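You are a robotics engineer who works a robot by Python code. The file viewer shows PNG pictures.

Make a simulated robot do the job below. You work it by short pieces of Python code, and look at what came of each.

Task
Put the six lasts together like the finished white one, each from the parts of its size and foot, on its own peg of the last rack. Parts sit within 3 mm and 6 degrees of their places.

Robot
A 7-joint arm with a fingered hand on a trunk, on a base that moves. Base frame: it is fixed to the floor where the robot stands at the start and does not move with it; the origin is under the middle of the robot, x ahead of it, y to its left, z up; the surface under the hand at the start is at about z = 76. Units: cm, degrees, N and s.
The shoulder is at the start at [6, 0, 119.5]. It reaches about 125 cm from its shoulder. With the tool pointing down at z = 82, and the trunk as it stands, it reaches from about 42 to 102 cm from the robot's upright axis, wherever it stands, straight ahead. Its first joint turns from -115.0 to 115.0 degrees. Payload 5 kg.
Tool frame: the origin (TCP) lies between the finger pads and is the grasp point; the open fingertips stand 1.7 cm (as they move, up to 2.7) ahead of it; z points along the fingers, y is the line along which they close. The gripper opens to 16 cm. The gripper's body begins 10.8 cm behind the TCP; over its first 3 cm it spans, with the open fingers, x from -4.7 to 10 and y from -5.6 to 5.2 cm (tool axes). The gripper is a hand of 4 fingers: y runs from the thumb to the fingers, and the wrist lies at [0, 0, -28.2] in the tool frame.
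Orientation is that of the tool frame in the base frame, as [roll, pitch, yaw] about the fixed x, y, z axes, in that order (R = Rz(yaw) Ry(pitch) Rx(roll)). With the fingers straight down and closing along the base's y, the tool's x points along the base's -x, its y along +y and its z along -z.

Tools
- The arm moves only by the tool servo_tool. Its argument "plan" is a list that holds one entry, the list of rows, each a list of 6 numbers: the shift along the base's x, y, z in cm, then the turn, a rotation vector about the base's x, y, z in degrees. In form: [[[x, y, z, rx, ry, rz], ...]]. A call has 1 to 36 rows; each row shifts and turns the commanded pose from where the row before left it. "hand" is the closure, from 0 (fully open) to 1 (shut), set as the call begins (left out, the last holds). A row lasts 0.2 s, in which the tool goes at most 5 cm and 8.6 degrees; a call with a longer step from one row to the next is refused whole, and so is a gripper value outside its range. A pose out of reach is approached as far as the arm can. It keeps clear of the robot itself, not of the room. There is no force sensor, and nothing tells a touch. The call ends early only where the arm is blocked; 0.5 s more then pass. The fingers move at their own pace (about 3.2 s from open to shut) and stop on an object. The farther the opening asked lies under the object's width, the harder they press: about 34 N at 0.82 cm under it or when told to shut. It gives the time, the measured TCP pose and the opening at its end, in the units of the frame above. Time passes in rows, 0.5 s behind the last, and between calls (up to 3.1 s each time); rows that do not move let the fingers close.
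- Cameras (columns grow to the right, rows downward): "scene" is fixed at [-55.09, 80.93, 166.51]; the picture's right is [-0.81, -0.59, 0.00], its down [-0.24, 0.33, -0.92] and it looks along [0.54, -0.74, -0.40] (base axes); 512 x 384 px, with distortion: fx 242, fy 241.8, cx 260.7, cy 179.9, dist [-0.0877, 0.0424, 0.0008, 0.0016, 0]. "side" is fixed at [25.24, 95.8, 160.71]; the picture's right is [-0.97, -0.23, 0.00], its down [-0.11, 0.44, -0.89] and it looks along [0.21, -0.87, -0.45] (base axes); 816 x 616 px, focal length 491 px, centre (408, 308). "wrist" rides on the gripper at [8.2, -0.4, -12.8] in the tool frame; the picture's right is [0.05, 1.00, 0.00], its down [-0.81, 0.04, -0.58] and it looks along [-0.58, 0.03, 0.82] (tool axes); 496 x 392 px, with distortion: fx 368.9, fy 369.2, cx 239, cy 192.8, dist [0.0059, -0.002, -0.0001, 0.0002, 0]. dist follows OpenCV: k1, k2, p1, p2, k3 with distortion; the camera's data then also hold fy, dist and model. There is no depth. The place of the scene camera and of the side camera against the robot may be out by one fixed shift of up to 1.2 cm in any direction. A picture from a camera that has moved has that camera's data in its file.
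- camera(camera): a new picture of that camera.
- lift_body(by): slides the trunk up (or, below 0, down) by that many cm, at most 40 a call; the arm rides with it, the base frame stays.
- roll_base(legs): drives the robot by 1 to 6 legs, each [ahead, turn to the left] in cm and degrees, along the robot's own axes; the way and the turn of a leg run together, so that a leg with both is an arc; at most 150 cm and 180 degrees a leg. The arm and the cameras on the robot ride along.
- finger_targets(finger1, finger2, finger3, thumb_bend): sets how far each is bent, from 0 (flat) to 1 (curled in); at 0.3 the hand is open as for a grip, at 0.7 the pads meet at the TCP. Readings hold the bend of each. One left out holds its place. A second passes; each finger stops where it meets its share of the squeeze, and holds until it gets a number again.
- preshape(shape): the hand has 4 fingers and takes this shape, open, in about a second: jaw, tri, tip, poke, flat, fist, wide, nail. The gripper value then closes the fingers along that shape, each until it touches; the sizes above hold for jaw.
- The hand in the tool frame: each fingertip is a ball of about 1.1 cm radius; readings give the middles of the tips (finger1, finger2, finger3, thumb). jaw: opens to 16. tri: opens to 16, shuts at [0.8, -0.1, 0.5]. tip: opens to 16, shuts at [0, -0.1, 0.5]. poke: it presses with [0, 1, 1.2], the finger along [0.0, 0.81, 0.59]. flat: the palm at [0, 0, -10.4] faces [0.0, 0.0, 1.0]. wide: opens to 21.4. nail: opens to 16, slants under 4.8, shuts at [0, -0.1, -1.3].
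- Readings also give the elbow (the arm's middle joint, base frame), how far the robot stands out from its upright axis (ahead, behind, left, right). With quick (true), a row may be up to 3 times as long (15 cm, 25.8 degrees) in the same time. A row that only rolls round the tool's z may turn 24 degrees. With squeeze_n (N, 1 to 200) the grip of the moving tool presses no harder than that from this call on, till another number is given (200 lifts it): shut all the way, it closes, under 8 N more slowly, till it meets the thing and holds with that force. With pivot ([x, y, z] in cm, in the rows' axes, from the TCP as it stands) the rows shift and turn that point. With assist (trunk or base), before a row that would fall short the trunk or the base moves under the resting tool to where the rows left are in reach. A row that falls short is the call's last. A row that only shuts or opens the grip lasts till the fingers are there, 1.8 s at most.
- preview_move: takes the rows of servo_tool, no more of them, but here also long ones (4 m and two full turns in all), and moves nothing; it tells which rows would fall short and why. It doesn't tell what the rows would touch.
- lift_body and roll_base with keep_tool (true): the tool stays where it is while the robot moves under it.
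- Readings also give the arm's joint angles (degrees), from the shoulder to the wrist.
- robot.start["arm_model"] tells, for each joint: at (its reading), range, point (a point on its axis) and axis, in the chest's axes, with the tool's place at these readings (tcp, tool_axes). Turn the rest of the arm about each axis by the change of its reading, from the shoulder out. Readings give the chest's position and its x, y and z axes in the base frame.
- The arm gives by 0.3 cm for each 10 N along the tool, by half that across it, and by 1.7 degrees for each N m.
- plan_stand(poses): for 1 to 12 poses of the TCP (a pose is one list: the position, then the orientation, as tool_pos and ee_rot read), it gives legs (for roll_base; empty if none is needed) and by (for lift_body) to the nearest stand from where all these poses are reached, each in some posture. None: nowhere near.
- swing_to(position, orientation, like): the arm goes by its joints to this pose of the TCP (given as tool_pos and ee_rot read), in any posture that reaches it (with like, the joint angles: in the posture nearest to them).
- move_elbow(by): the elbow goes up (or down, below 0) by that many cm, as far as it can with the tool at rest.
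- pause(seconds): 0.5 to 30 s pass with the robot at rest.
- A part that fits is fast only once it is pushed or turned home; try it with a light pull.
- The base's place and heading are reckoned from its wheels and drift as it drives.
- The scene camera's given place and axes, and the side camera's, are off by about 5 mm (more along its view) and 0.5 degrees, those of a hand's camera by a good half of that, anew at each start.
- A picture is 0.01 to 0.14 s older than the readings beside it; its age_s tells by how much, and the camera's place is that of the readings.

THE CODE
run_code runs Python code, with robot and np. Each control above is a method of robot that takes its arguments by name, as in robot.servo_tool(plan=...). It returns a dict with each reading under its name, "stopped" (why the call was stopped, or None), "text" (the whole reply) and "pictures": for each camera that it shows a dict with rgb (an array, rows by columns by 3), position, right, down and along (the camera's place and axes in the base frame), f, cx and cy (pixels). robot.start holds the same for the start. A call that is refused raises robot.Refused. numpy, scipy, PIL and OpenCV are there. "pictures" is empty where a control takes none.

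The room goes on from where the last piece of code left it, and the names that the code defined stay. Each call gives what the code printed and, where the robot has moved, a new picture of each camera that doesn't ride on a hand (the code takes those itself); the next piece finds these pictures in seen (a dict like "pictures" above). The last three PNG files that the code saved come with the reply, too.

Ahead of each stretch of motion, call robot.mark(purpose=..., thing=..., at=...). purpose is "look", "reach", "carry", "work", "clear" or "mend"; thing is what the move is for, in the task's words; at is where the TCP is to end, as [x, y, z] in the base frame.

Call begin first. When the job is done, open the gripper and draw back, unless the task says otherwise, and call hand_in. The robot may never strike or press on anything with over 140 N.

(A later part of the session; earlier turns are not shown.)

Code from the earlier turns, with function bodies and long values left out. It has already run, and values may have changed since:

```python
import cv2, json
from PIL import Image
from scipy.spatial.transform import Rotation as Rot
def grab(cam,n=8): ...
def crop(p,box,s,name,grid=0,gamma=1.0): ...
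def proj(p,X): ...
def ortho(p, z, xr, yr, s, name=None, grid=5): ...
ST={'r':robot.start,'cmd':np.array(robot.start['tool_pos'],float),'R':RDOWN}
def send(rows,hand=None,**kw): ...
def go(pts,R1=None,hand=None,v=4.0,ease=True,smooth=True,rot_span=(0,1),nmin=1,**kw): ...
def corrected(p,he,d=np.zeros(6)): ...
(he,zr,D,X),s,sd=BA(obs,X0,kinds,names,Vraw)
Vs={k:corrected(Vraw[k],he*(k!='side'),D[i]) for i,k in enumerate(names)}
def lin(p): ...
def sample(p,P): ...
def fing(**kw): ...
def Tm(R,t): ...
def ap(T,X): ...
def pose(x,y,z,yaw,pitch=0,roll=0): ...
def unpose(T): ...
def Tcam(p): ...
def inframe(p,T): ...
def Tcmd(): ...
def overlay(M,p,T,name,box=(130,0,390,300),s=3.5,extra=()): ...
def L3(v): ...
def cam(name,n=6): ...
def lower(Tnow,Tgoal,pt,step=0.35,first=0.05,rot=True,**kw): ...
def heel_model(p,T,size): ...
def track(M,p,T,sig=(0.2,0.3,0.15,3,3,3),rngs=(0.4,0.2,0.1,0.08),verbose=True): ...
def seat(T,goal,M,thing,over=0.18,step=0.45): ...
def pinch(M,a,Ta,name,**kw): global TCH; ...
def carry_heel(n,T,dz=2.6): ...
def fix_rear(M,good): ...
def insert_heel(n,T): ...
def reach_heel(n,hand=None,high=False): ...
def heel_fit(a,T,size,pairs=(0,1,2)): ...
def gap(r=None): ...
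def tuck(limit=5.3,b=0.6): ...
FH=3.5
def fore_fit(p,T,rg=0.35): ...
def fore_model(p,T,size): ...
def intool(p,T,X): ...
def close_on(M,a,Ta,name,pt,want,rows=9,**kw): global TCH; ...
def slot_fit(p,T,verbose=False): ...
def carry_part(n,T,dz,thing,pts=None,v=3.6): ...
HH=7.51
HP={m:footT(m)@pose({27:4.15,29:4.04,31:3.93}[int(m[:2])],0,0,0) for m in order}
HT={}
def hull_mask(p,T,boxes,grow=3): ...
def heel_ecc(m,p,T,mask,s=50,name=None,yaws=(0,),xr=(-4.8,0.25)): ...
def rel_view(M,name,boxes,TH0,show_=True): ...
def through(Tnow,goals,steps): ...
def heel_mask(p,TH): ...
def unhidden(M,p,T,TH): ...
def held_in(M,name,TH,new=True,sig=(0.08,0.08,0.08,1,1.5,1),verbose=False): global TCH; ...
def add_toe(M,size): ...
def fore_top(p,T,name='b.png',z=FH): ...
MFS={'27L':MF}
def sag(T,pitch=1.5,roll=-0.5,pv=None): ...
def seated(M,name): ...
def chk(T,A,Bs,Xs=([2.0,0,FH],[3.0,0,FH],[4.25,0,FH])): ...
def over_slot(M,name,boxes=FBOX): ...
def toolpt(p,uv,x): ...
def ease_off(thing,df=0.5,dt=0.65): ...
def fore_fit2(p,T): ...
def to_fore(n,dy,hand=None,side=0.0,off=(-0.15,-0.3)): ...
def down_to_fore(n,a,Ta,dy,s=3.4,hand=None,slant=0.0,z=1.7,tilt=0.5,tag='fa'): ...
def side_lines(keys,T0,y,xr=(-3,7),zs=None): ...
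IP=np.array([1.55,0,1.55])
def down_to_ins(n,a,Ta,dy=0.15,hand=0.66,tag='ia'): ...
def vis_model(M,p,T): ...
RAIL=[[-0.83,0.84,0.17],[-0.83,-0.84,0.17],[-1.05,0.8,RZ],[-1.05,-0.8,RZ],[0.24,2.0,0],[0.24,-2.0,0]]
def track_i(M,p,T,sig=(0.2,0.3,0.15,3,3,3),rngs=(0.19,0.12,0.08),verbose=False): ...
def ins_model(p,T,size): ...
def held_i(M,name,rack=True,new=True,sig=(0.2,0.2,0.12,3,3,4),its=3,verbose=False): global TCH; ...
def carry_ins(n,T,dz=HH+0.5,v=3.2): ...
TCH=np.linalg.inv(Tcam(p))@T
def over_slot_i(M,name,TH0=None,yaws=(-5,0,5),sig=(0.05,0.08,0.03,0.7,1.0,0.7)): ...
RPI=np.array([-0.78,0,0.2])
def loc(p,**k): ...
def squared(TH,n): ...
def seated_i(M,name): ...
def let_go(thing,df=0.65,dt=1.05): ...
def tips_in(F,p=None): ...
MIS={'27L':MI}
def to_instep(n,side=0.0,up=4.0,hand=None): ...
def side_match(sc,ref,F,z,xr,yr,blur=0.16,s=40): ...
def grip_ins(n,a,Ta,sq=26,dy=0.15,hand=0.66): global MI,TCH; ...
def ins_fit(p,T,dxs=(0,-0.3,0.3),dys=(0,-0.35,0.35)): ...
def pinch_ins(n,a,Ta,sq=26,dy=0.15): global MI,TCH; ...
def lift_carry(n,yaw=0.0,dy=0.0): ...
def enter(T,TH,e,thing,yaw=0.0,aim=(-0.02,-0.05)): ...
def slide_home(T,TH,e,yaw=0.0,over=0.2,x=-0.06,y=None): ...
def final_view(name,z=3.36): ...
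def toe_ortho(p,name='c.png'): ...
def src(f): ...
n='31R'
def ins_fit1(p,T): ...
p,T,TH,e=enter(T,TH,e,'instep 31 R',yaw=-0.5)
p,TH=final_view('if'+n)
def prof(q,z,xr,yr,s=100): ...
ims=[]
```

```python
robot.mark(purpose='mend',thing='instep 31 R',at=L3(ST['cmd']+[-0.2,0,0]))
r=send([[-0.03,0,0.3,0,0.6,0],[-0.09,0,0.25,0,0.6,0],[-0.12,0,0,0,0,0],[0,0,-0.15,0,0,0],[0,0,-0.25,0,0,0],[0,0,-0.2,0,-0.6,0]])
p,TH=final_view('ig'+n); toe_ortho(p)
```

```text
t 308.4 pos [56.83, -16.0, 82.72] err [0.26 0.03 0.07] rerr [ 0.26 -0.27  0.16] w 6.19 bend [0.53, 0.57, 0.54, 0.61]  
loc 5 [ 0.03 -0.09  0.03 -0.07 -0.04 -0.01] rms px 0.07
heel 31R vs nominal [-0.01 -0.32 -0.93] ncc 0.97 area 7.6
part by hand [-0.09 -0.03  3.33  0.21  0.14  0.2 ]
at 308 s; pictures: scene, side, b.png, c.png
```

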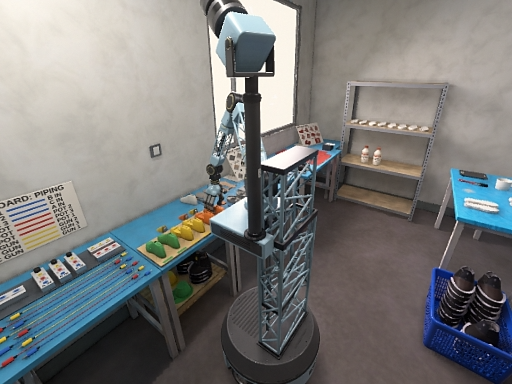

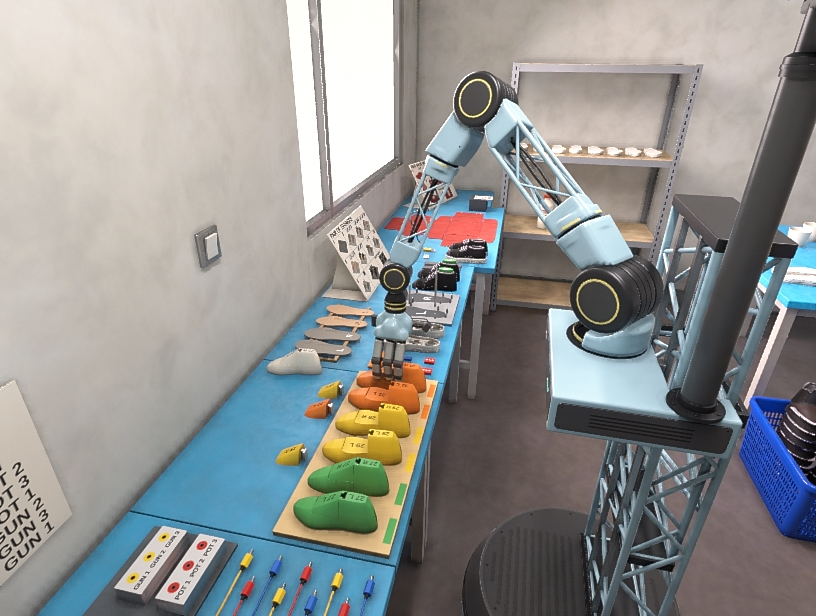

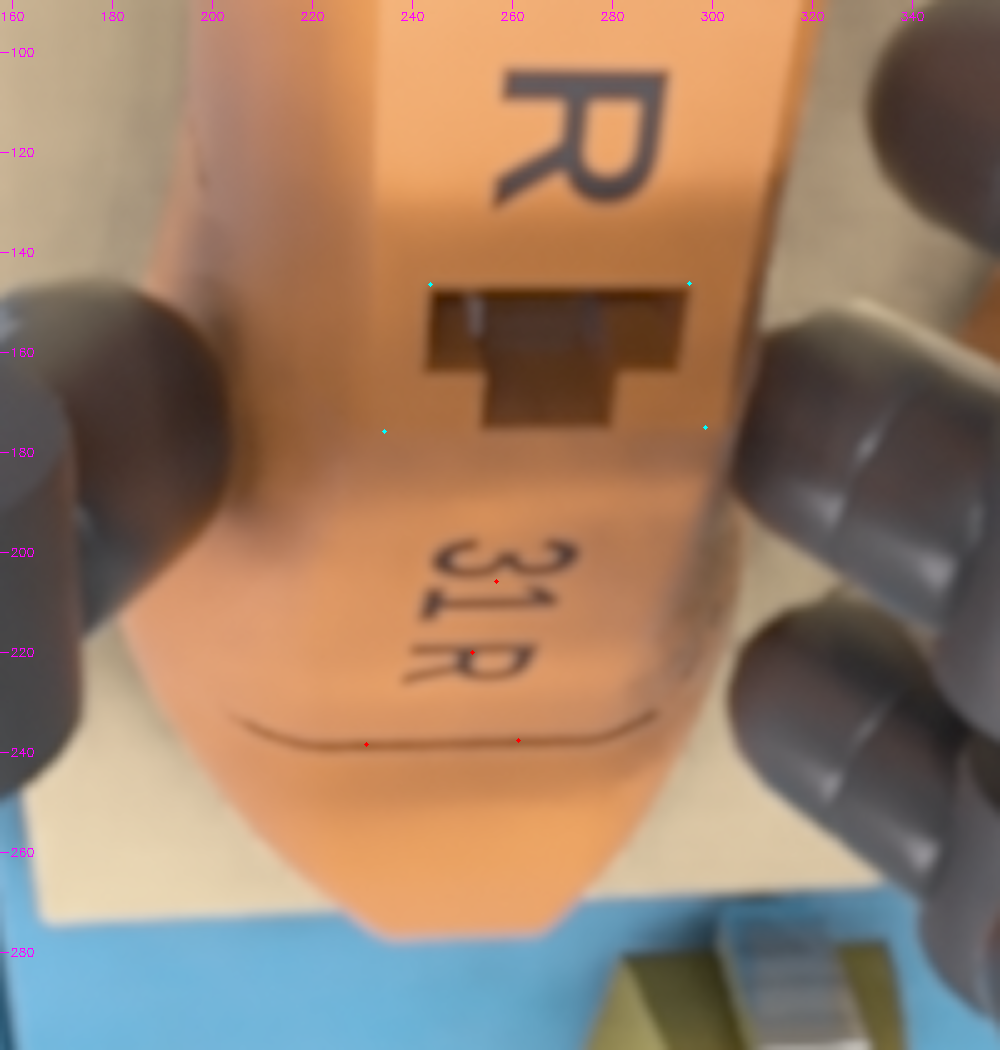

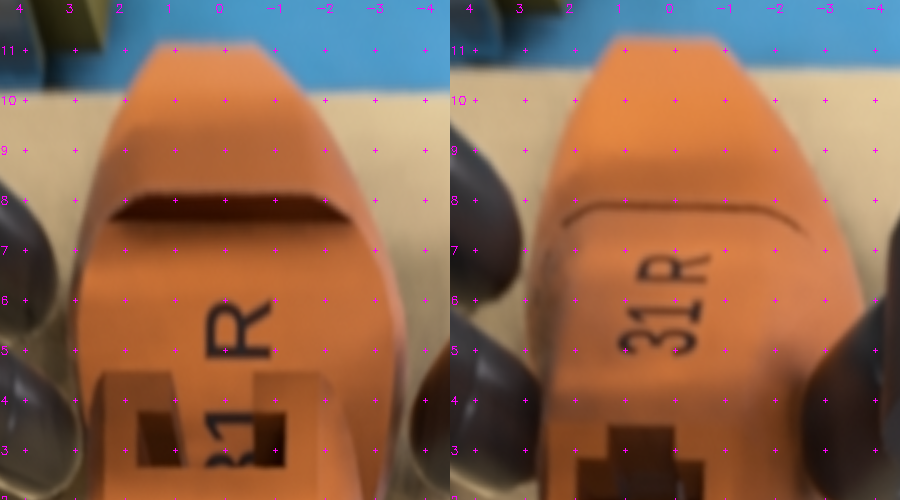

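```python
let_go('instep 31 R',0.7,1.1)
p,TH=final_view('relI'+n); toe_ortho(p); print(tips_in(HP[n],p))
```

```text
t 309.4 pos [56.79, -16.05, 82.62] rot [175.3, 0.9, 179.7] w 7.21 bend [0.53, 0.53, 0.54, 0.57] tips [[3.04, 4.41, 0.7], [0.01, 4.46, 0.62], [-3.06, 4.25, 0.61], [0.0, -3.69, 0.4]] 
loc: few 4
heel 31R vs nominal [ 0.05 -0.05 -1.04] ncc 0.96 area 7.6
part by hand [-0.07 -0.02  3.09  0.29  0.21  0.03]
[[-1.42  3.86  4.61]
 [ 1.61  3.83  4.73]
 [ 4.68  3.54  4.77]
 [ 1.42 -4.31  4.28]]
at 309 s; pictures: scene, side, b.png, c.png
```

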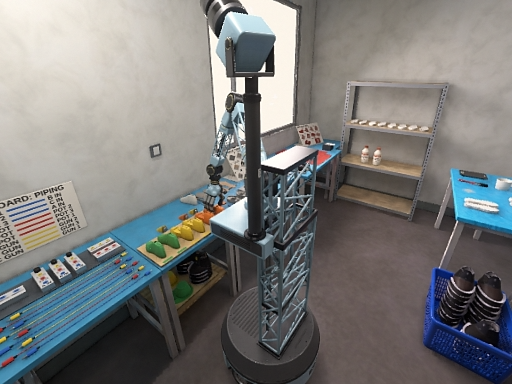

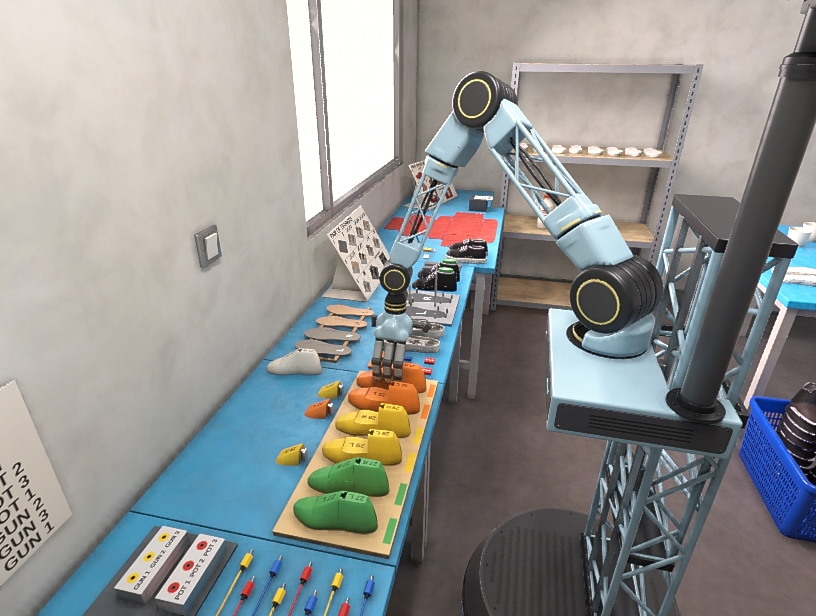

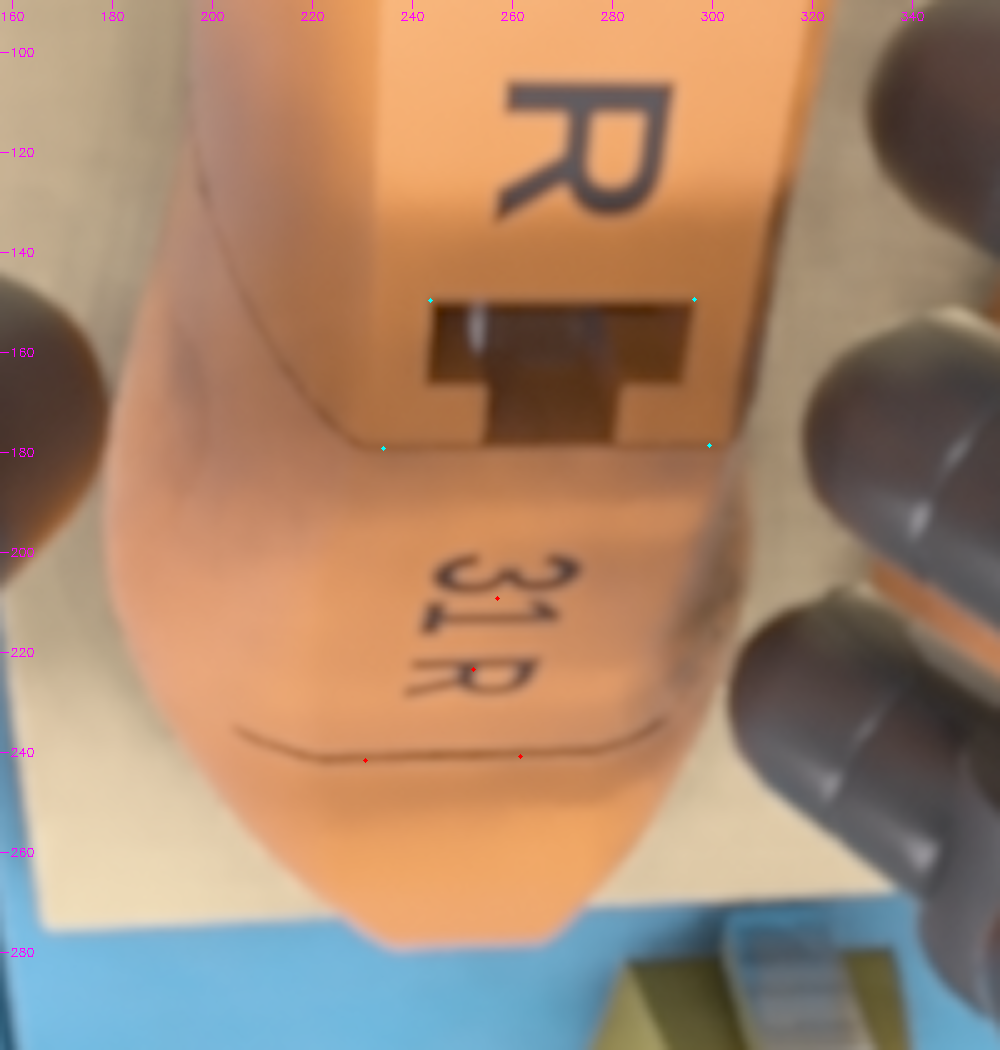

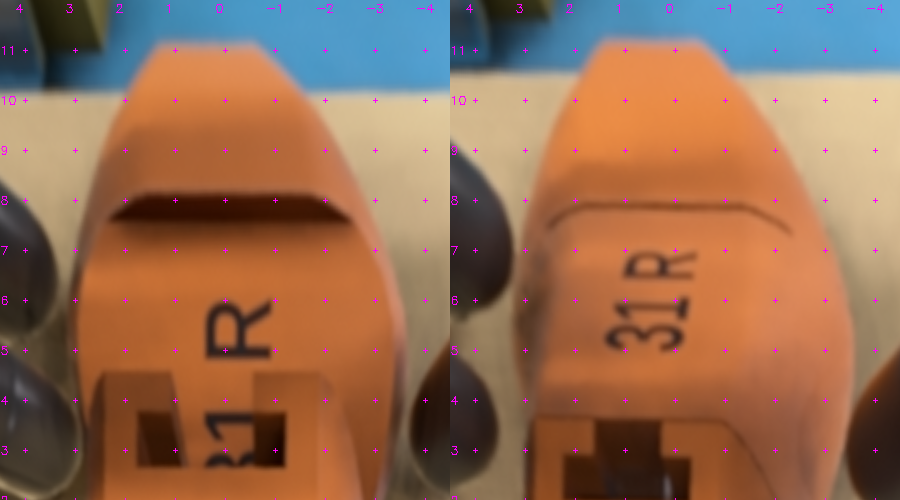

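```python
n='29L'
a,Ta=to_instep(n,side=0.2)
im=crop(a,(130,30,400,260),3.5,'a.png',20,0.7)
for X in ap(Ta,RAIL):
    u=proj(a,X); cv2.circle(im,(int((u[0]-130+.5)*3.5),int((u[1]-30+.5)*3.5)),2,(0,255,255),-1)
Image.fromarray(im).save('a.png')
```

```text
t 311.7 pos [72.88, -8.82, 82.29] err [ 0.34  0.15 -0.18] rerr [-0.    0.2   0.13] w 7.19 bend [0.53, 0.53, 0.54, 0.57]  
[[3.04, 4.41, 0.7], [0.01, 4.46, 0.62], [-3.06, 4.25, 0.61], [0.0, -3.69, 0.4]]
instep [71.03 -9.4  75.92  1.16  0.    0.  ] rail width 1.589 bottom edge 0.23 5
[ 0.28 -0.41  4.7 ]
at 312 s; pictures: scene, side, a.png
```

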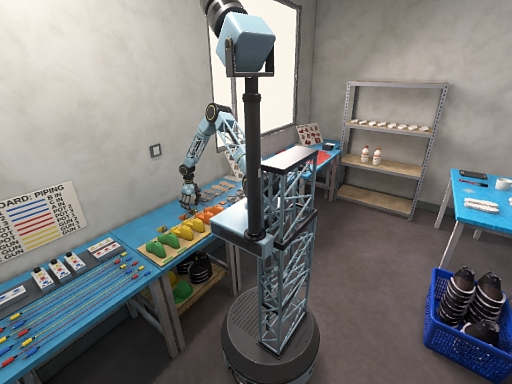

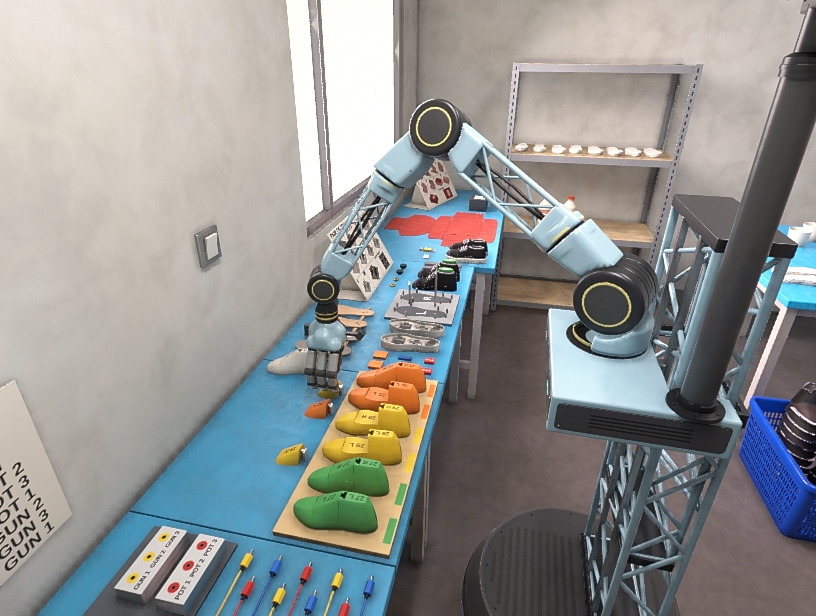

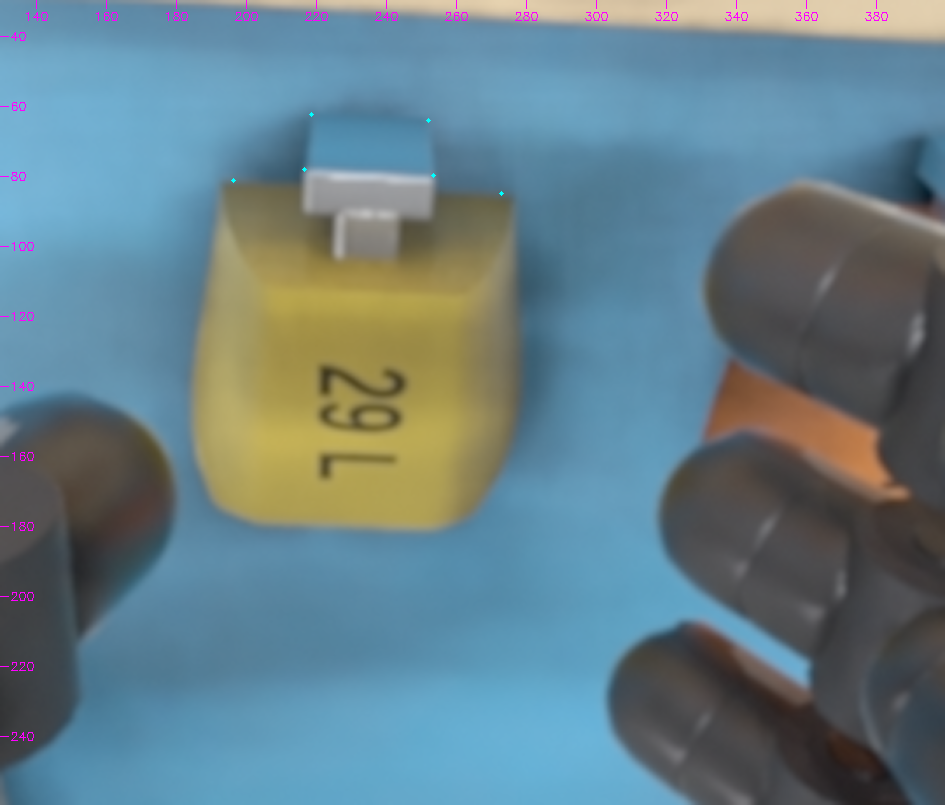

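```python
a,Ta=down_to_ins(n,a,Ta,dy=0.1,hand=0.655)
MI=ins_model(a,Ta,29); overlay(MI,a,Ta,'a.png',box=(130,60,420,290),s=3.4,extra=ap(Ta,RAIL));
```

```text
[-0.17 -0.26 -4.4 ]
t 313.3 pos [72.54, -9.19, 77.84] err [ 0.17  0.04 -0.23] rerr [0.1  0.2  0.04] w 5.56 bend [0.56, 0.56, 0.56, 0.56]  
[[3.03, 3.77, 0.59], [0.02, 3.75, 0.47], [-2.96, 3.92, 0.67], [-0.02, -3.98, 0.39]]
instep [71.09 -9.36 75.92  1.16  0.    0.  ] rail width 1.613 bottom edge 0.25 3
in tool [-0.13  0.01  0.46]
at 313 s; pictures: scene, side, a.png
```

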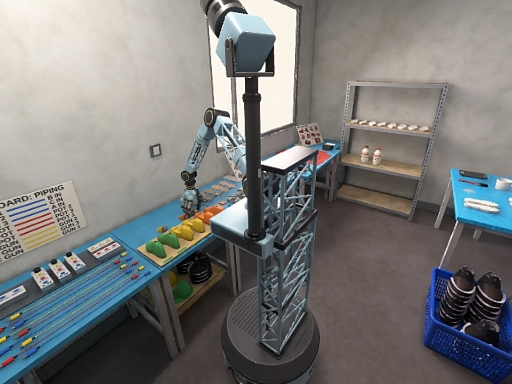

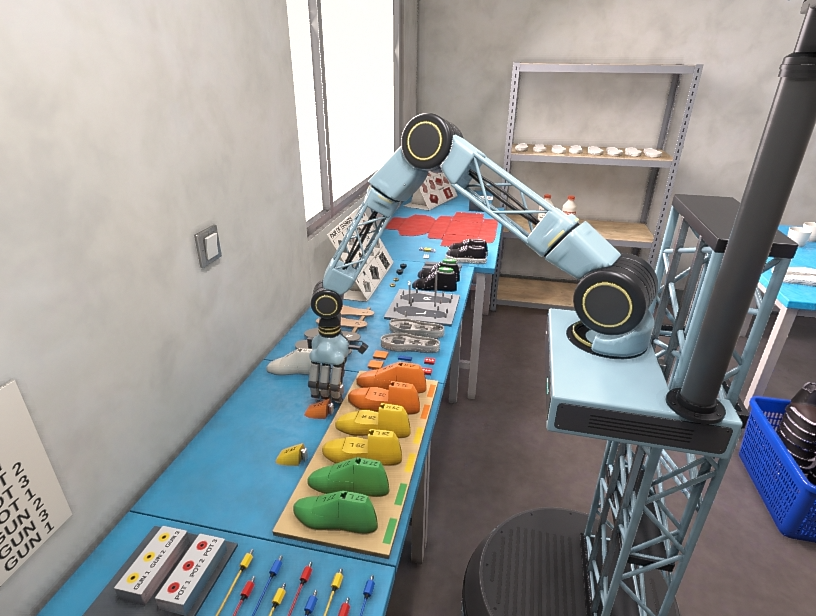

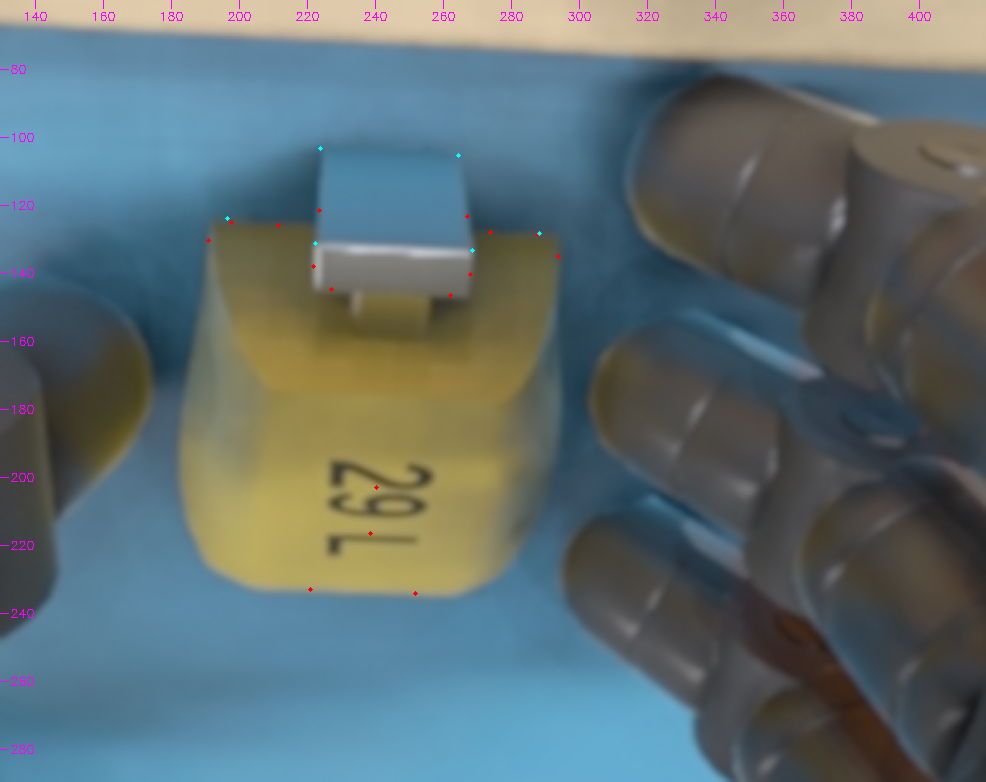

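```python
p,T=pinch_ins(n,a,Ta,dy=0.1)
sc=corrected(grab('side',24),np.zeros(3),D[-1])
for m in ('29L','29R','31L'):
    print(m,'heel',side_match(sc,HT[m]['ref'],HP[m],HH,(-5.5,-0.2),(-1.2,1.2)),'fore',side_match(sc,MFS[m]['ref'],HP[m],FH,(1.0,5.5),(-1.8,1.8)))
```

```text
[-0.13  0.01  0.46]
t 316.0 pos [72.58, -9.2, 77.89] err [ 0.21  0.03 -0.18] rerr [ 0.11 -0.3   0.04] w 3.47 bend [0.69, 0.61, 0.62, 0.59]  
[[3.01, 1.47, 0.57], [-0.03, 2.9, 0.61], [-2.99, 2.59, 0.6], [-0.01, -3.34, 0.4]]
part [71.07 -9.6  75.82  2.41  0.16 -1.31] in-hand change [ 0.01 -0.25 -0.03] [ 1.34  0.37 -1.33] (2, 0.41)
t 317.0 pos [72.59, -9.21, 77.97] rot [179.8, 0.7, -178.8] w 5.22 bend [0.59, 0.58, 0.54, 0.61] tips [[3.02, 3.24, 0.57], [0.07, 3.4, 0.67], [-2.92, 4.27, 0.57], [0.0, -2.66, 0.21]] 
part [71.04 -9.24 75.97  3.16 -0.15 -4.51] in-hand change [-0.07  0.15  0.17] [ 0.69 -0.48 -0.86] (2, 0.4)
29L heel [ 0.12 -0.5   0.39] fore [-0.05  0.88  0.75]
29R heel [ 0.24 -0.81  0.38] fore [0.15 0.14 0.77]
31L heel [-0.05  0.92  0.4 ] fore [ 0.05 -0.04  0.76]
at 317 s; pictures: scene, side, a.png, b.png
```

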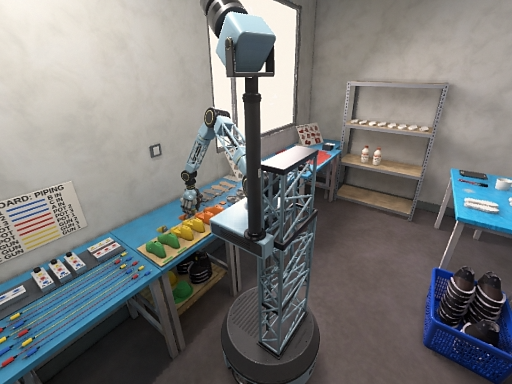

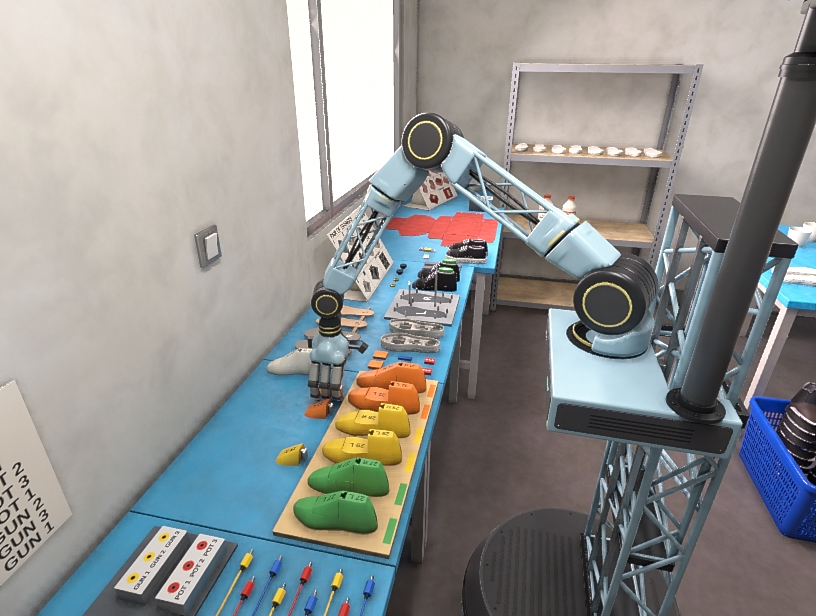

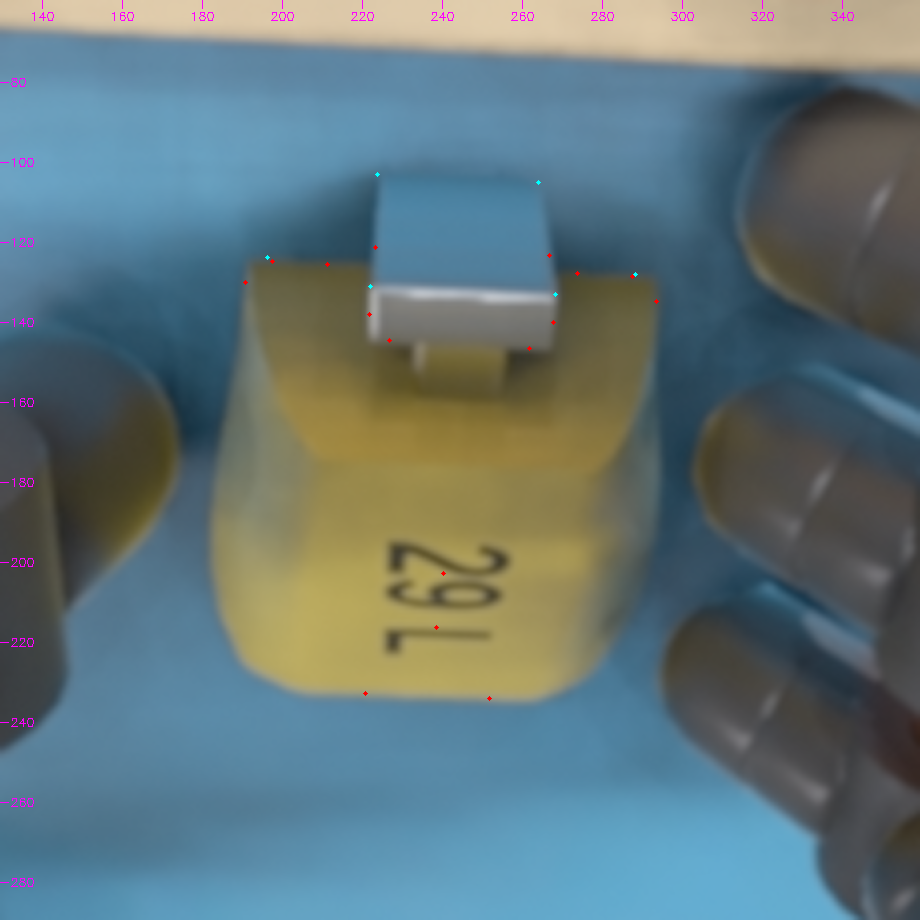

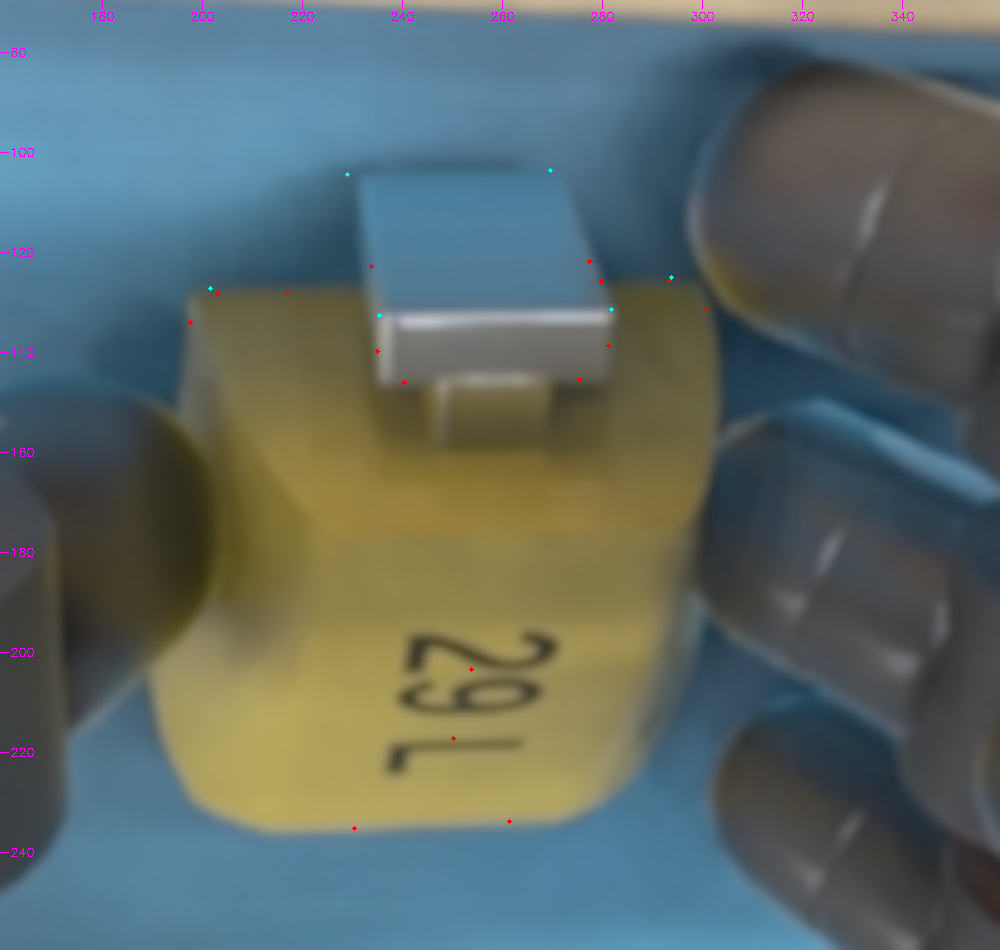

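```python
def over_slot_i2(name,TH0,yaws=(-2.5,0,2.5)): return over_slot_i(MI,name,TH0,yaws)
def lift_carry(n,yaw=0.0,dy=0.0):
    robot.mark(purpose='carry',thing='instep '+n[:2]+' '+n[2],at=L3(ap(HP[n],[1.5,0,5.3])))
    r=send([[0,0,0.4,0,0,0],[0,0,0.9,0,0,0],[0,0,1.0,0,0,0],[0,0,0.5,0,0,0]]); print(r['fingertips'])
    old=TCH.copy(); p,T=held_i(MI,'ib3'+n,rack=False,sig=(0.08,0.1,0.04,1.2,1.5,1.2),its=2); dd=unpose(np.linalg.inv(old)@TCH)
    assert MI['fit'][0]==2 and abs(dd[4])<2.5 and abs(dd[5])<2.5,dd
    f=tips_in(T,p); print('tips on the part',f[[0,2]])
    if f[0][1]<3.2+0.08*(int(n[:2])-27): fing(finger1=0.545); p,T=held_i(MI,'ib4'+n,rack=False,sig=(0.05,0.05,0.03,.7,1,.7),its=1)
    TH0=HP[n]@pose(0,dy,0,yaw)
    G=TH0@pose(0.05,0,HH+0.4,0)@np.linalg.inv(T)@Tcmd(); c=ST['cmd'].copy(); g=G[:3,3]
    u=(g-c)*[1,1,0]; u/=np.linalg.norm(u)
    r=go([np.array([c[0],c[1],max(c[2]+1.5,83.8)]),np.r_[(c+4*u)[:2],g[2]-0.3],g+[4.0,0,1.3]-u*1.0,g+[0.3,0,0.7],g],Rot.from_matrix(G[:3,:3]),v=3.2,rot_span=(0.15,0.8)); print(r['fingertips'])
    return over_slot_i(MI,'ic'+n,TH0)
p,T,TH,e=lift_carry(n,yaw=4.8,dy=0.35)
```

```text
t 318.2 pos [72.56, -9.11, 80.77] err [ 0.19  0.12 -0.1 ] rerr [ 0.   -0.2   0.14] w 5.29 bend [0.58, 0.58, 0.54, 0.61]  
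[[2.94, 3.5, 0.58], [0.08, 3.55, 0.74], [-2.92, 4.27, 0.57], [-0.02, -2.64, 0.24]]
part [71.11 -8.94 78.83  3.15  0.71 -5.98] in-hand change [-0.01  0.1   0.  ] [-0.03  0.98 -1.24] (2, 0.56)
tips on the part [[-1.33  3.09  1.57]
 [ 4.55  3.65  1.78]]
t 319.0 pos [72.65, -9.24, 80.62] rot [-179.9, 0.5, -178.9] w 5.98 bend [0.54, 0.58, 0.54, 0.61] tips [[3.01, 4.22, 0.61], [0.08, 3.55, 0.74], [-2.92, 4.27, 0.57], [-0.02, -2.64, 0.24]] 
part [71.12 -8.94 78.77  3.12  0.75 -5.99] in-hand change [ 0.  0. -0.] [-0.   -0.03 -0.03] (2, 0.65)
t 322.2 pos [56.44, 13.23, 87.3] err [ 0.14  0.18 -0.06] rerr [-0.   -0.17 -0.1 ] w 5.97 bend [0.54, 0.58, 0.54, 0.61]  
[[3.01, 4.22, 0.61], [0.08, 3.55, 0.74], [-2.92, 4.27, 0.57], [-0.02, -2.64, 0.24]]
loc 6 [ 0.02 -0.05  0.01 -0.03 -0.03 -0.01] rms px 0.15
part [54.91 13.51 85.4   5.87  0.19 -0.2 ] in-hand change [-0.01  0.01  0.01] [ 0.12  0.19 -0.18] (2, 0.42)
heel 29L vs nominal [-0.    0.44  6.08] ncc 0.97 area 7.1
rel [-0.07 -0.06  8.02 -1.38  0.19 -0.2 ] rail foot [-0.85 -0.04  8.23]
at 322 s; pictures: scene, side, b.png
```

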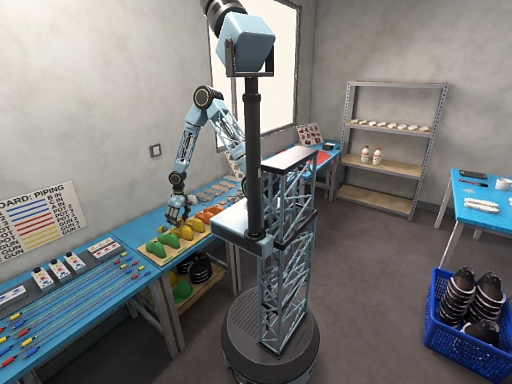

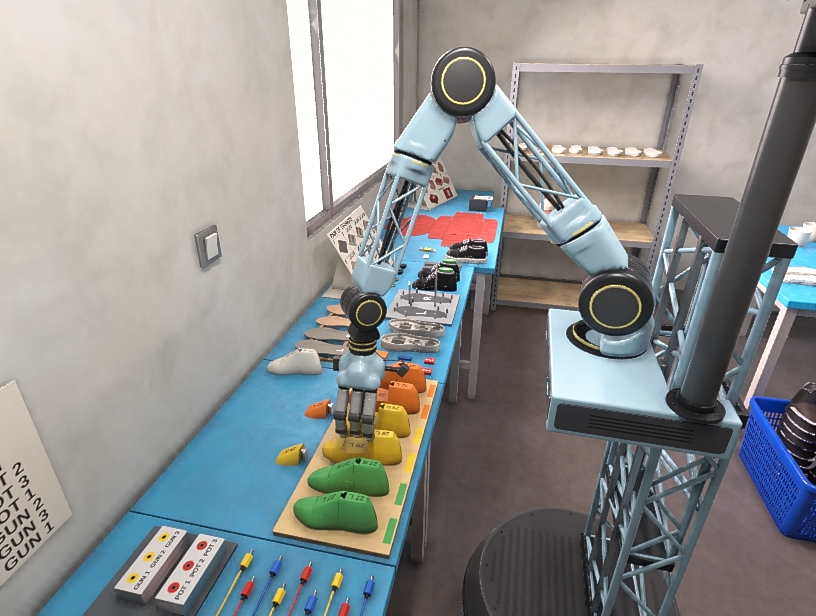

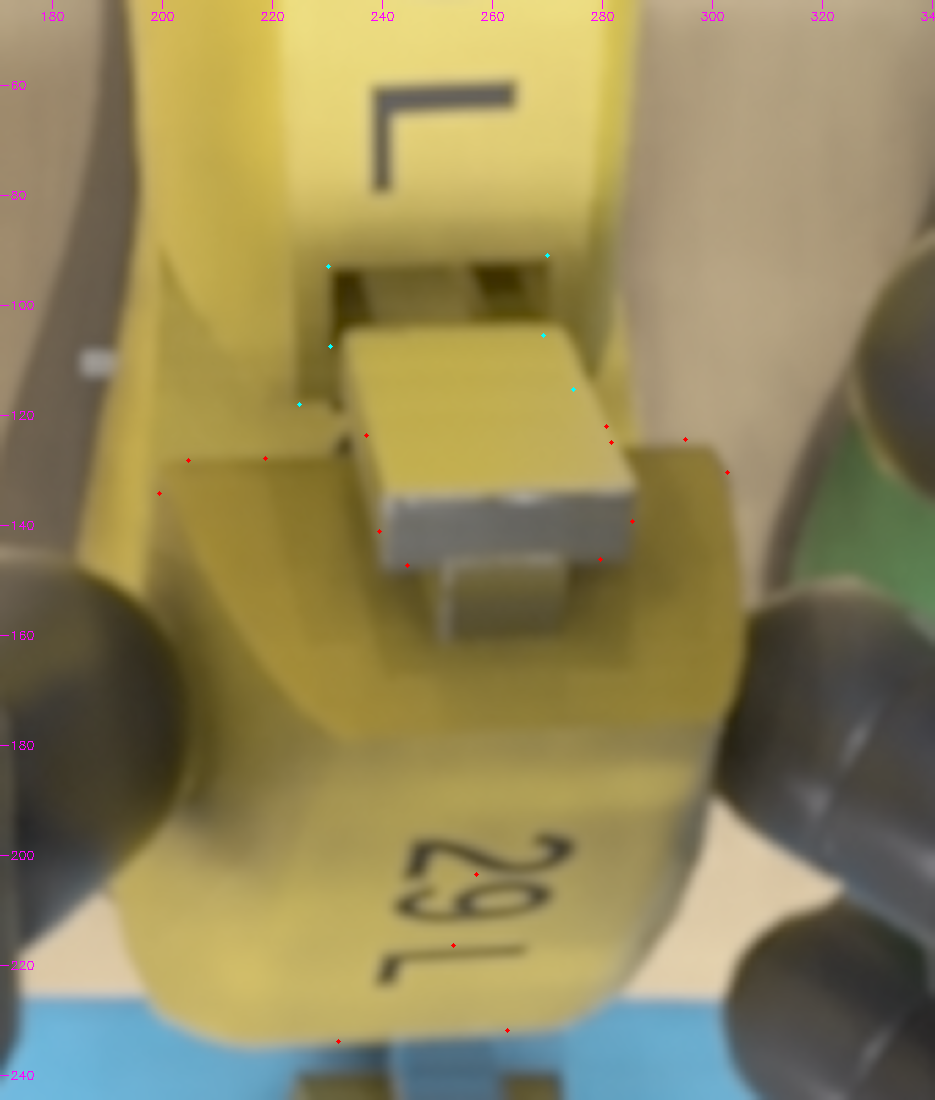

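```python
robot.mark(purpose='work',thing='instep 29 L',at=L3(ST['cmd']-[0,0,e[2]-3.36]))
Y=pose(-0.78,0,0,-0.5)@pose(0.78,0,0,0)
lower(T,TH@pose(-0.01,-0.04,HH-1.05,0)@Y,RPI,step=0.29,first=0.03,rot=True)
p,T,TH,e=over_slot_i(MI,'ie'+n,TH,(0,),sig=(0.1,0.1,0.08,1.5,3,1.5)); toe_ortho(p)
```

```text
shift [ 0.06  0.04 -1.56] turn [ 0.22 -0.16  0.88]
t 323.8 pos [56.48, 13.18, 85.55] err [ 0.12  0.09 -0.25] rerr [ 0.11 -0.38  0.13] w 5.93 bend [0.54, 0.57, 0.54, 0.61]  
loc 9 [-0.04  0.04  0.18  0.1   0.01  0.04] rms px 0.50
part [54.83 13.41 83.83  6.97  0.54  0.03] in-hand change [-0.01  0.04  0.03] [-0.07  0.67 -0.18] (2, 0.71)
heel 29L vs nominal [-0.02  0.36  5.37] ncc 0.99 area 6.5
rel [-0.15 -0.08  6.45  0.43  0.54  0.03] rail foot [-0.92 -0.09  6.65]
at 324 s; pictures: scene, side, b.png, c.png
```

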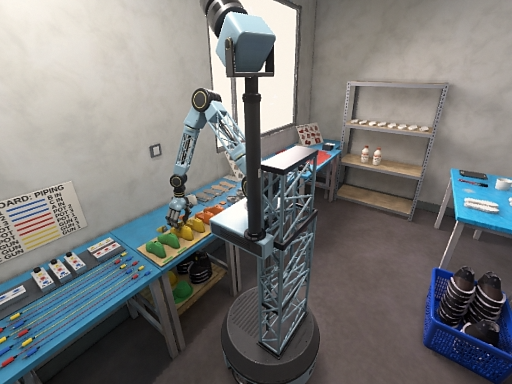

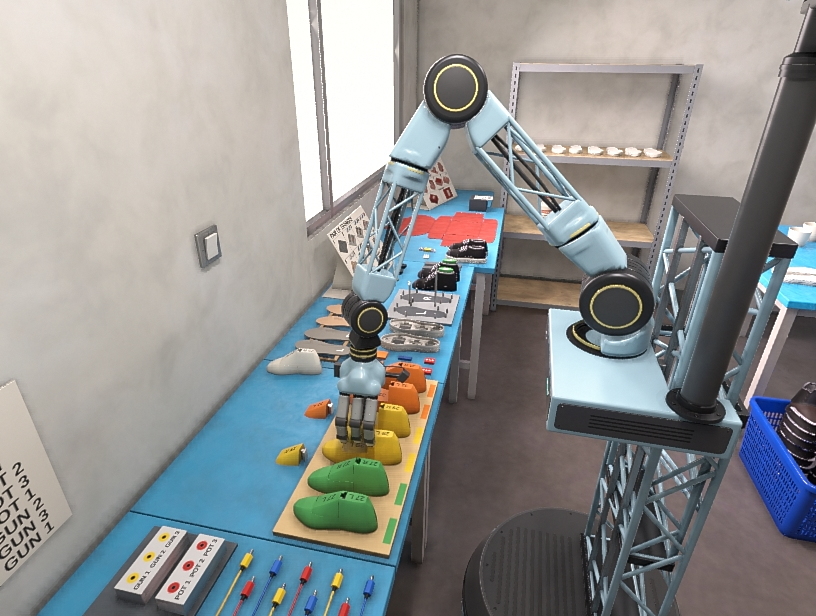

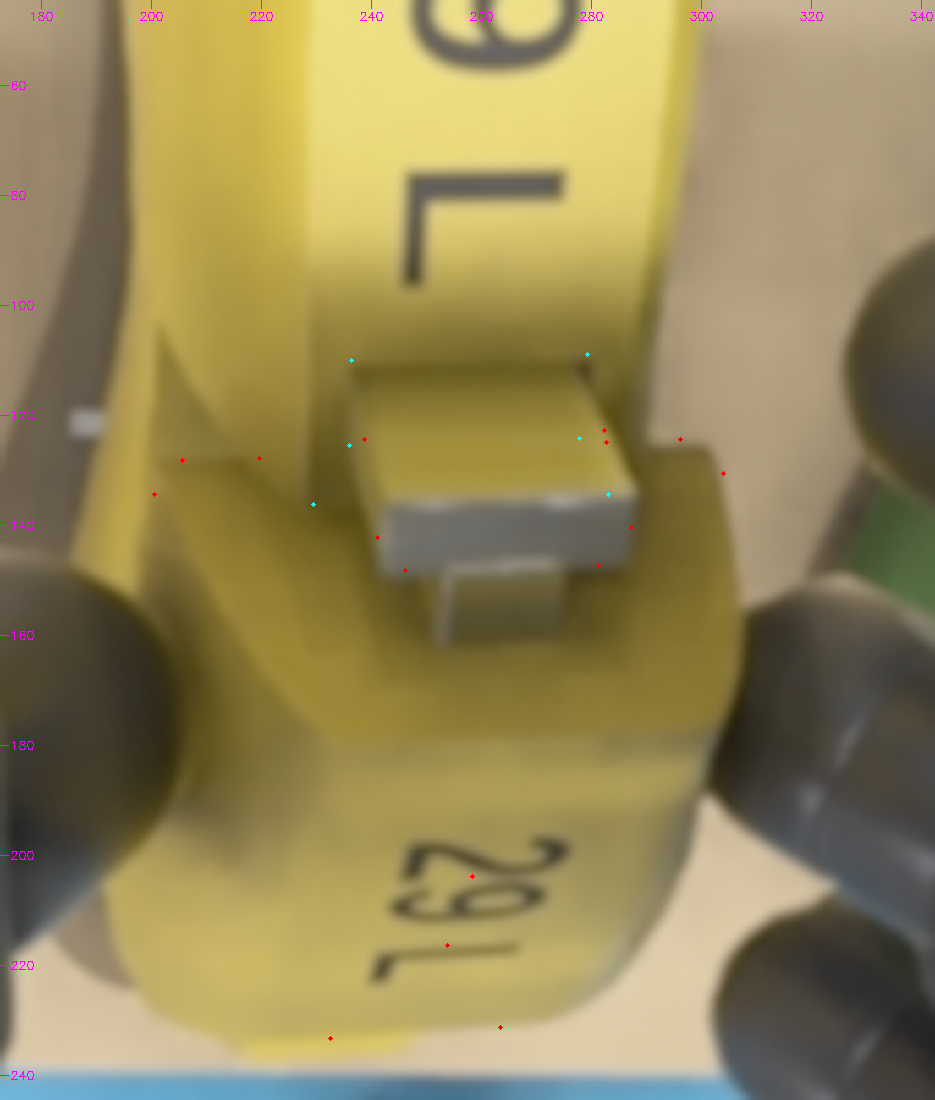

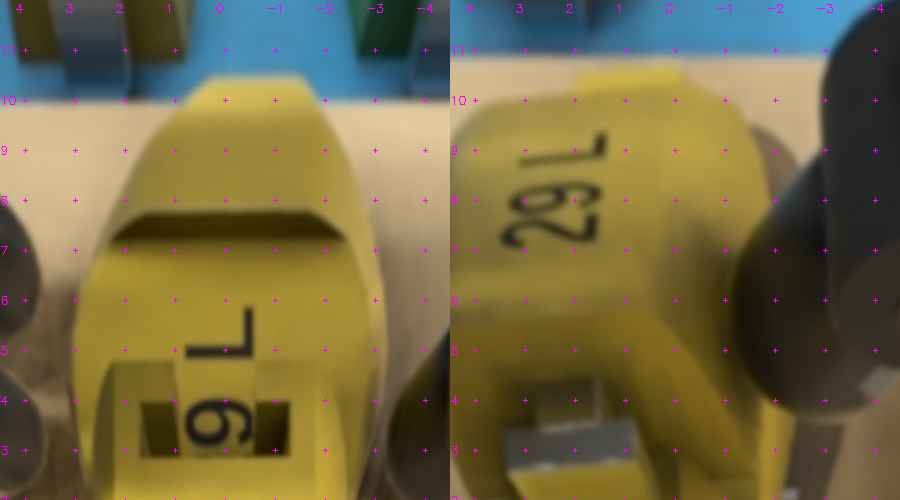

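```python
def slide_home(T,TH,e,yaw=0.0,over=0.2,back=0.2,y=None,pitch=0.7):
    y=0.5*e[1] if y is None else y; Y=pose(-0.78,0,0,yaw)@pose(0.78,0,0,0); x=min(e[0],-0.02)-back
    P=lambda a:Tm(np.eye(3),IP)@pose(0,0,0,0,a,0)@Tm(np.eye(3),-IP)
    return through(T,[TH@pose(min(e[0],-0.04)-0.03,y,5.0,0)@Y@P(pitch),TH@pose(x,y,4.0,0)@Y@P(pitch),TH@pose(x,y,3.36-over,0)@Y@P(0.5*pitch)],[3,2,3])
print(unpose(pose(0,0,0,0,2,0)), pose(0,0,0,0,2,0)[:3,0])
assert pose(0,0,0,0,2,0)[2,0]<0
slide_home(T,TH,e,yaw=0.4,over=0.3,back=0.15)
def final_view(name,z=3.36,T0=None):
    p=loc(cam(name)); Vs[name]=p
    TH=heel_ecc(n,p,HP[n] if T0 is None else T0,np.zeros((392,496),np.uint8),yaws=(-3,0,3),xr=(-4.8,-1.0))
    u=proj(p,ap(TH,[0,0,5.3])); x0=int(u[0]-100); Ti=TH@pose(-0.02,0,z,0)
    M2=dict(MI); M2['edges']=[e for e in MI['edges'] if e[0][0]>1]
    overlay(M2,p,Ti,'b.png',box=(x0,90,x0+200,300),s=5,extra=ap(TH,[[-1.12,.84,HH],[-1.12,-.84,HH],[0,1.1,HH],[0,-1.1,HH]]))
    print('part by hand',unpose(np.linalg.inv(TH)@Tcam(p)@TCH)); return p,TH
p,TH=final_view('if'+n,T0=TH); toe_ortho(p)
```

```text
[0. 0. 0. 0. 2. 0.] [ 1.    0.   -0.03]
t 325.8 pos [56.48, 13.04, 82.52] err [ 0.29 -0.07  0.09] rerr [ 0.32 -0.27  0.07] w 5.9 bend [0.54, 0.57, 0.54, 0.61]  
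loc 9 [ 0.04  0.    0.05  0.02 -0.07 -0.02] rms px 0.07
heel 29L vs nominal [-0.01  0.38  5.42] ncc 0.97 area 7.6
part by hand [-0.15 -0.08  3.31  0.27  0.2   0.12]
at 326 s; pictures: scene, side, b.png, c.png
```

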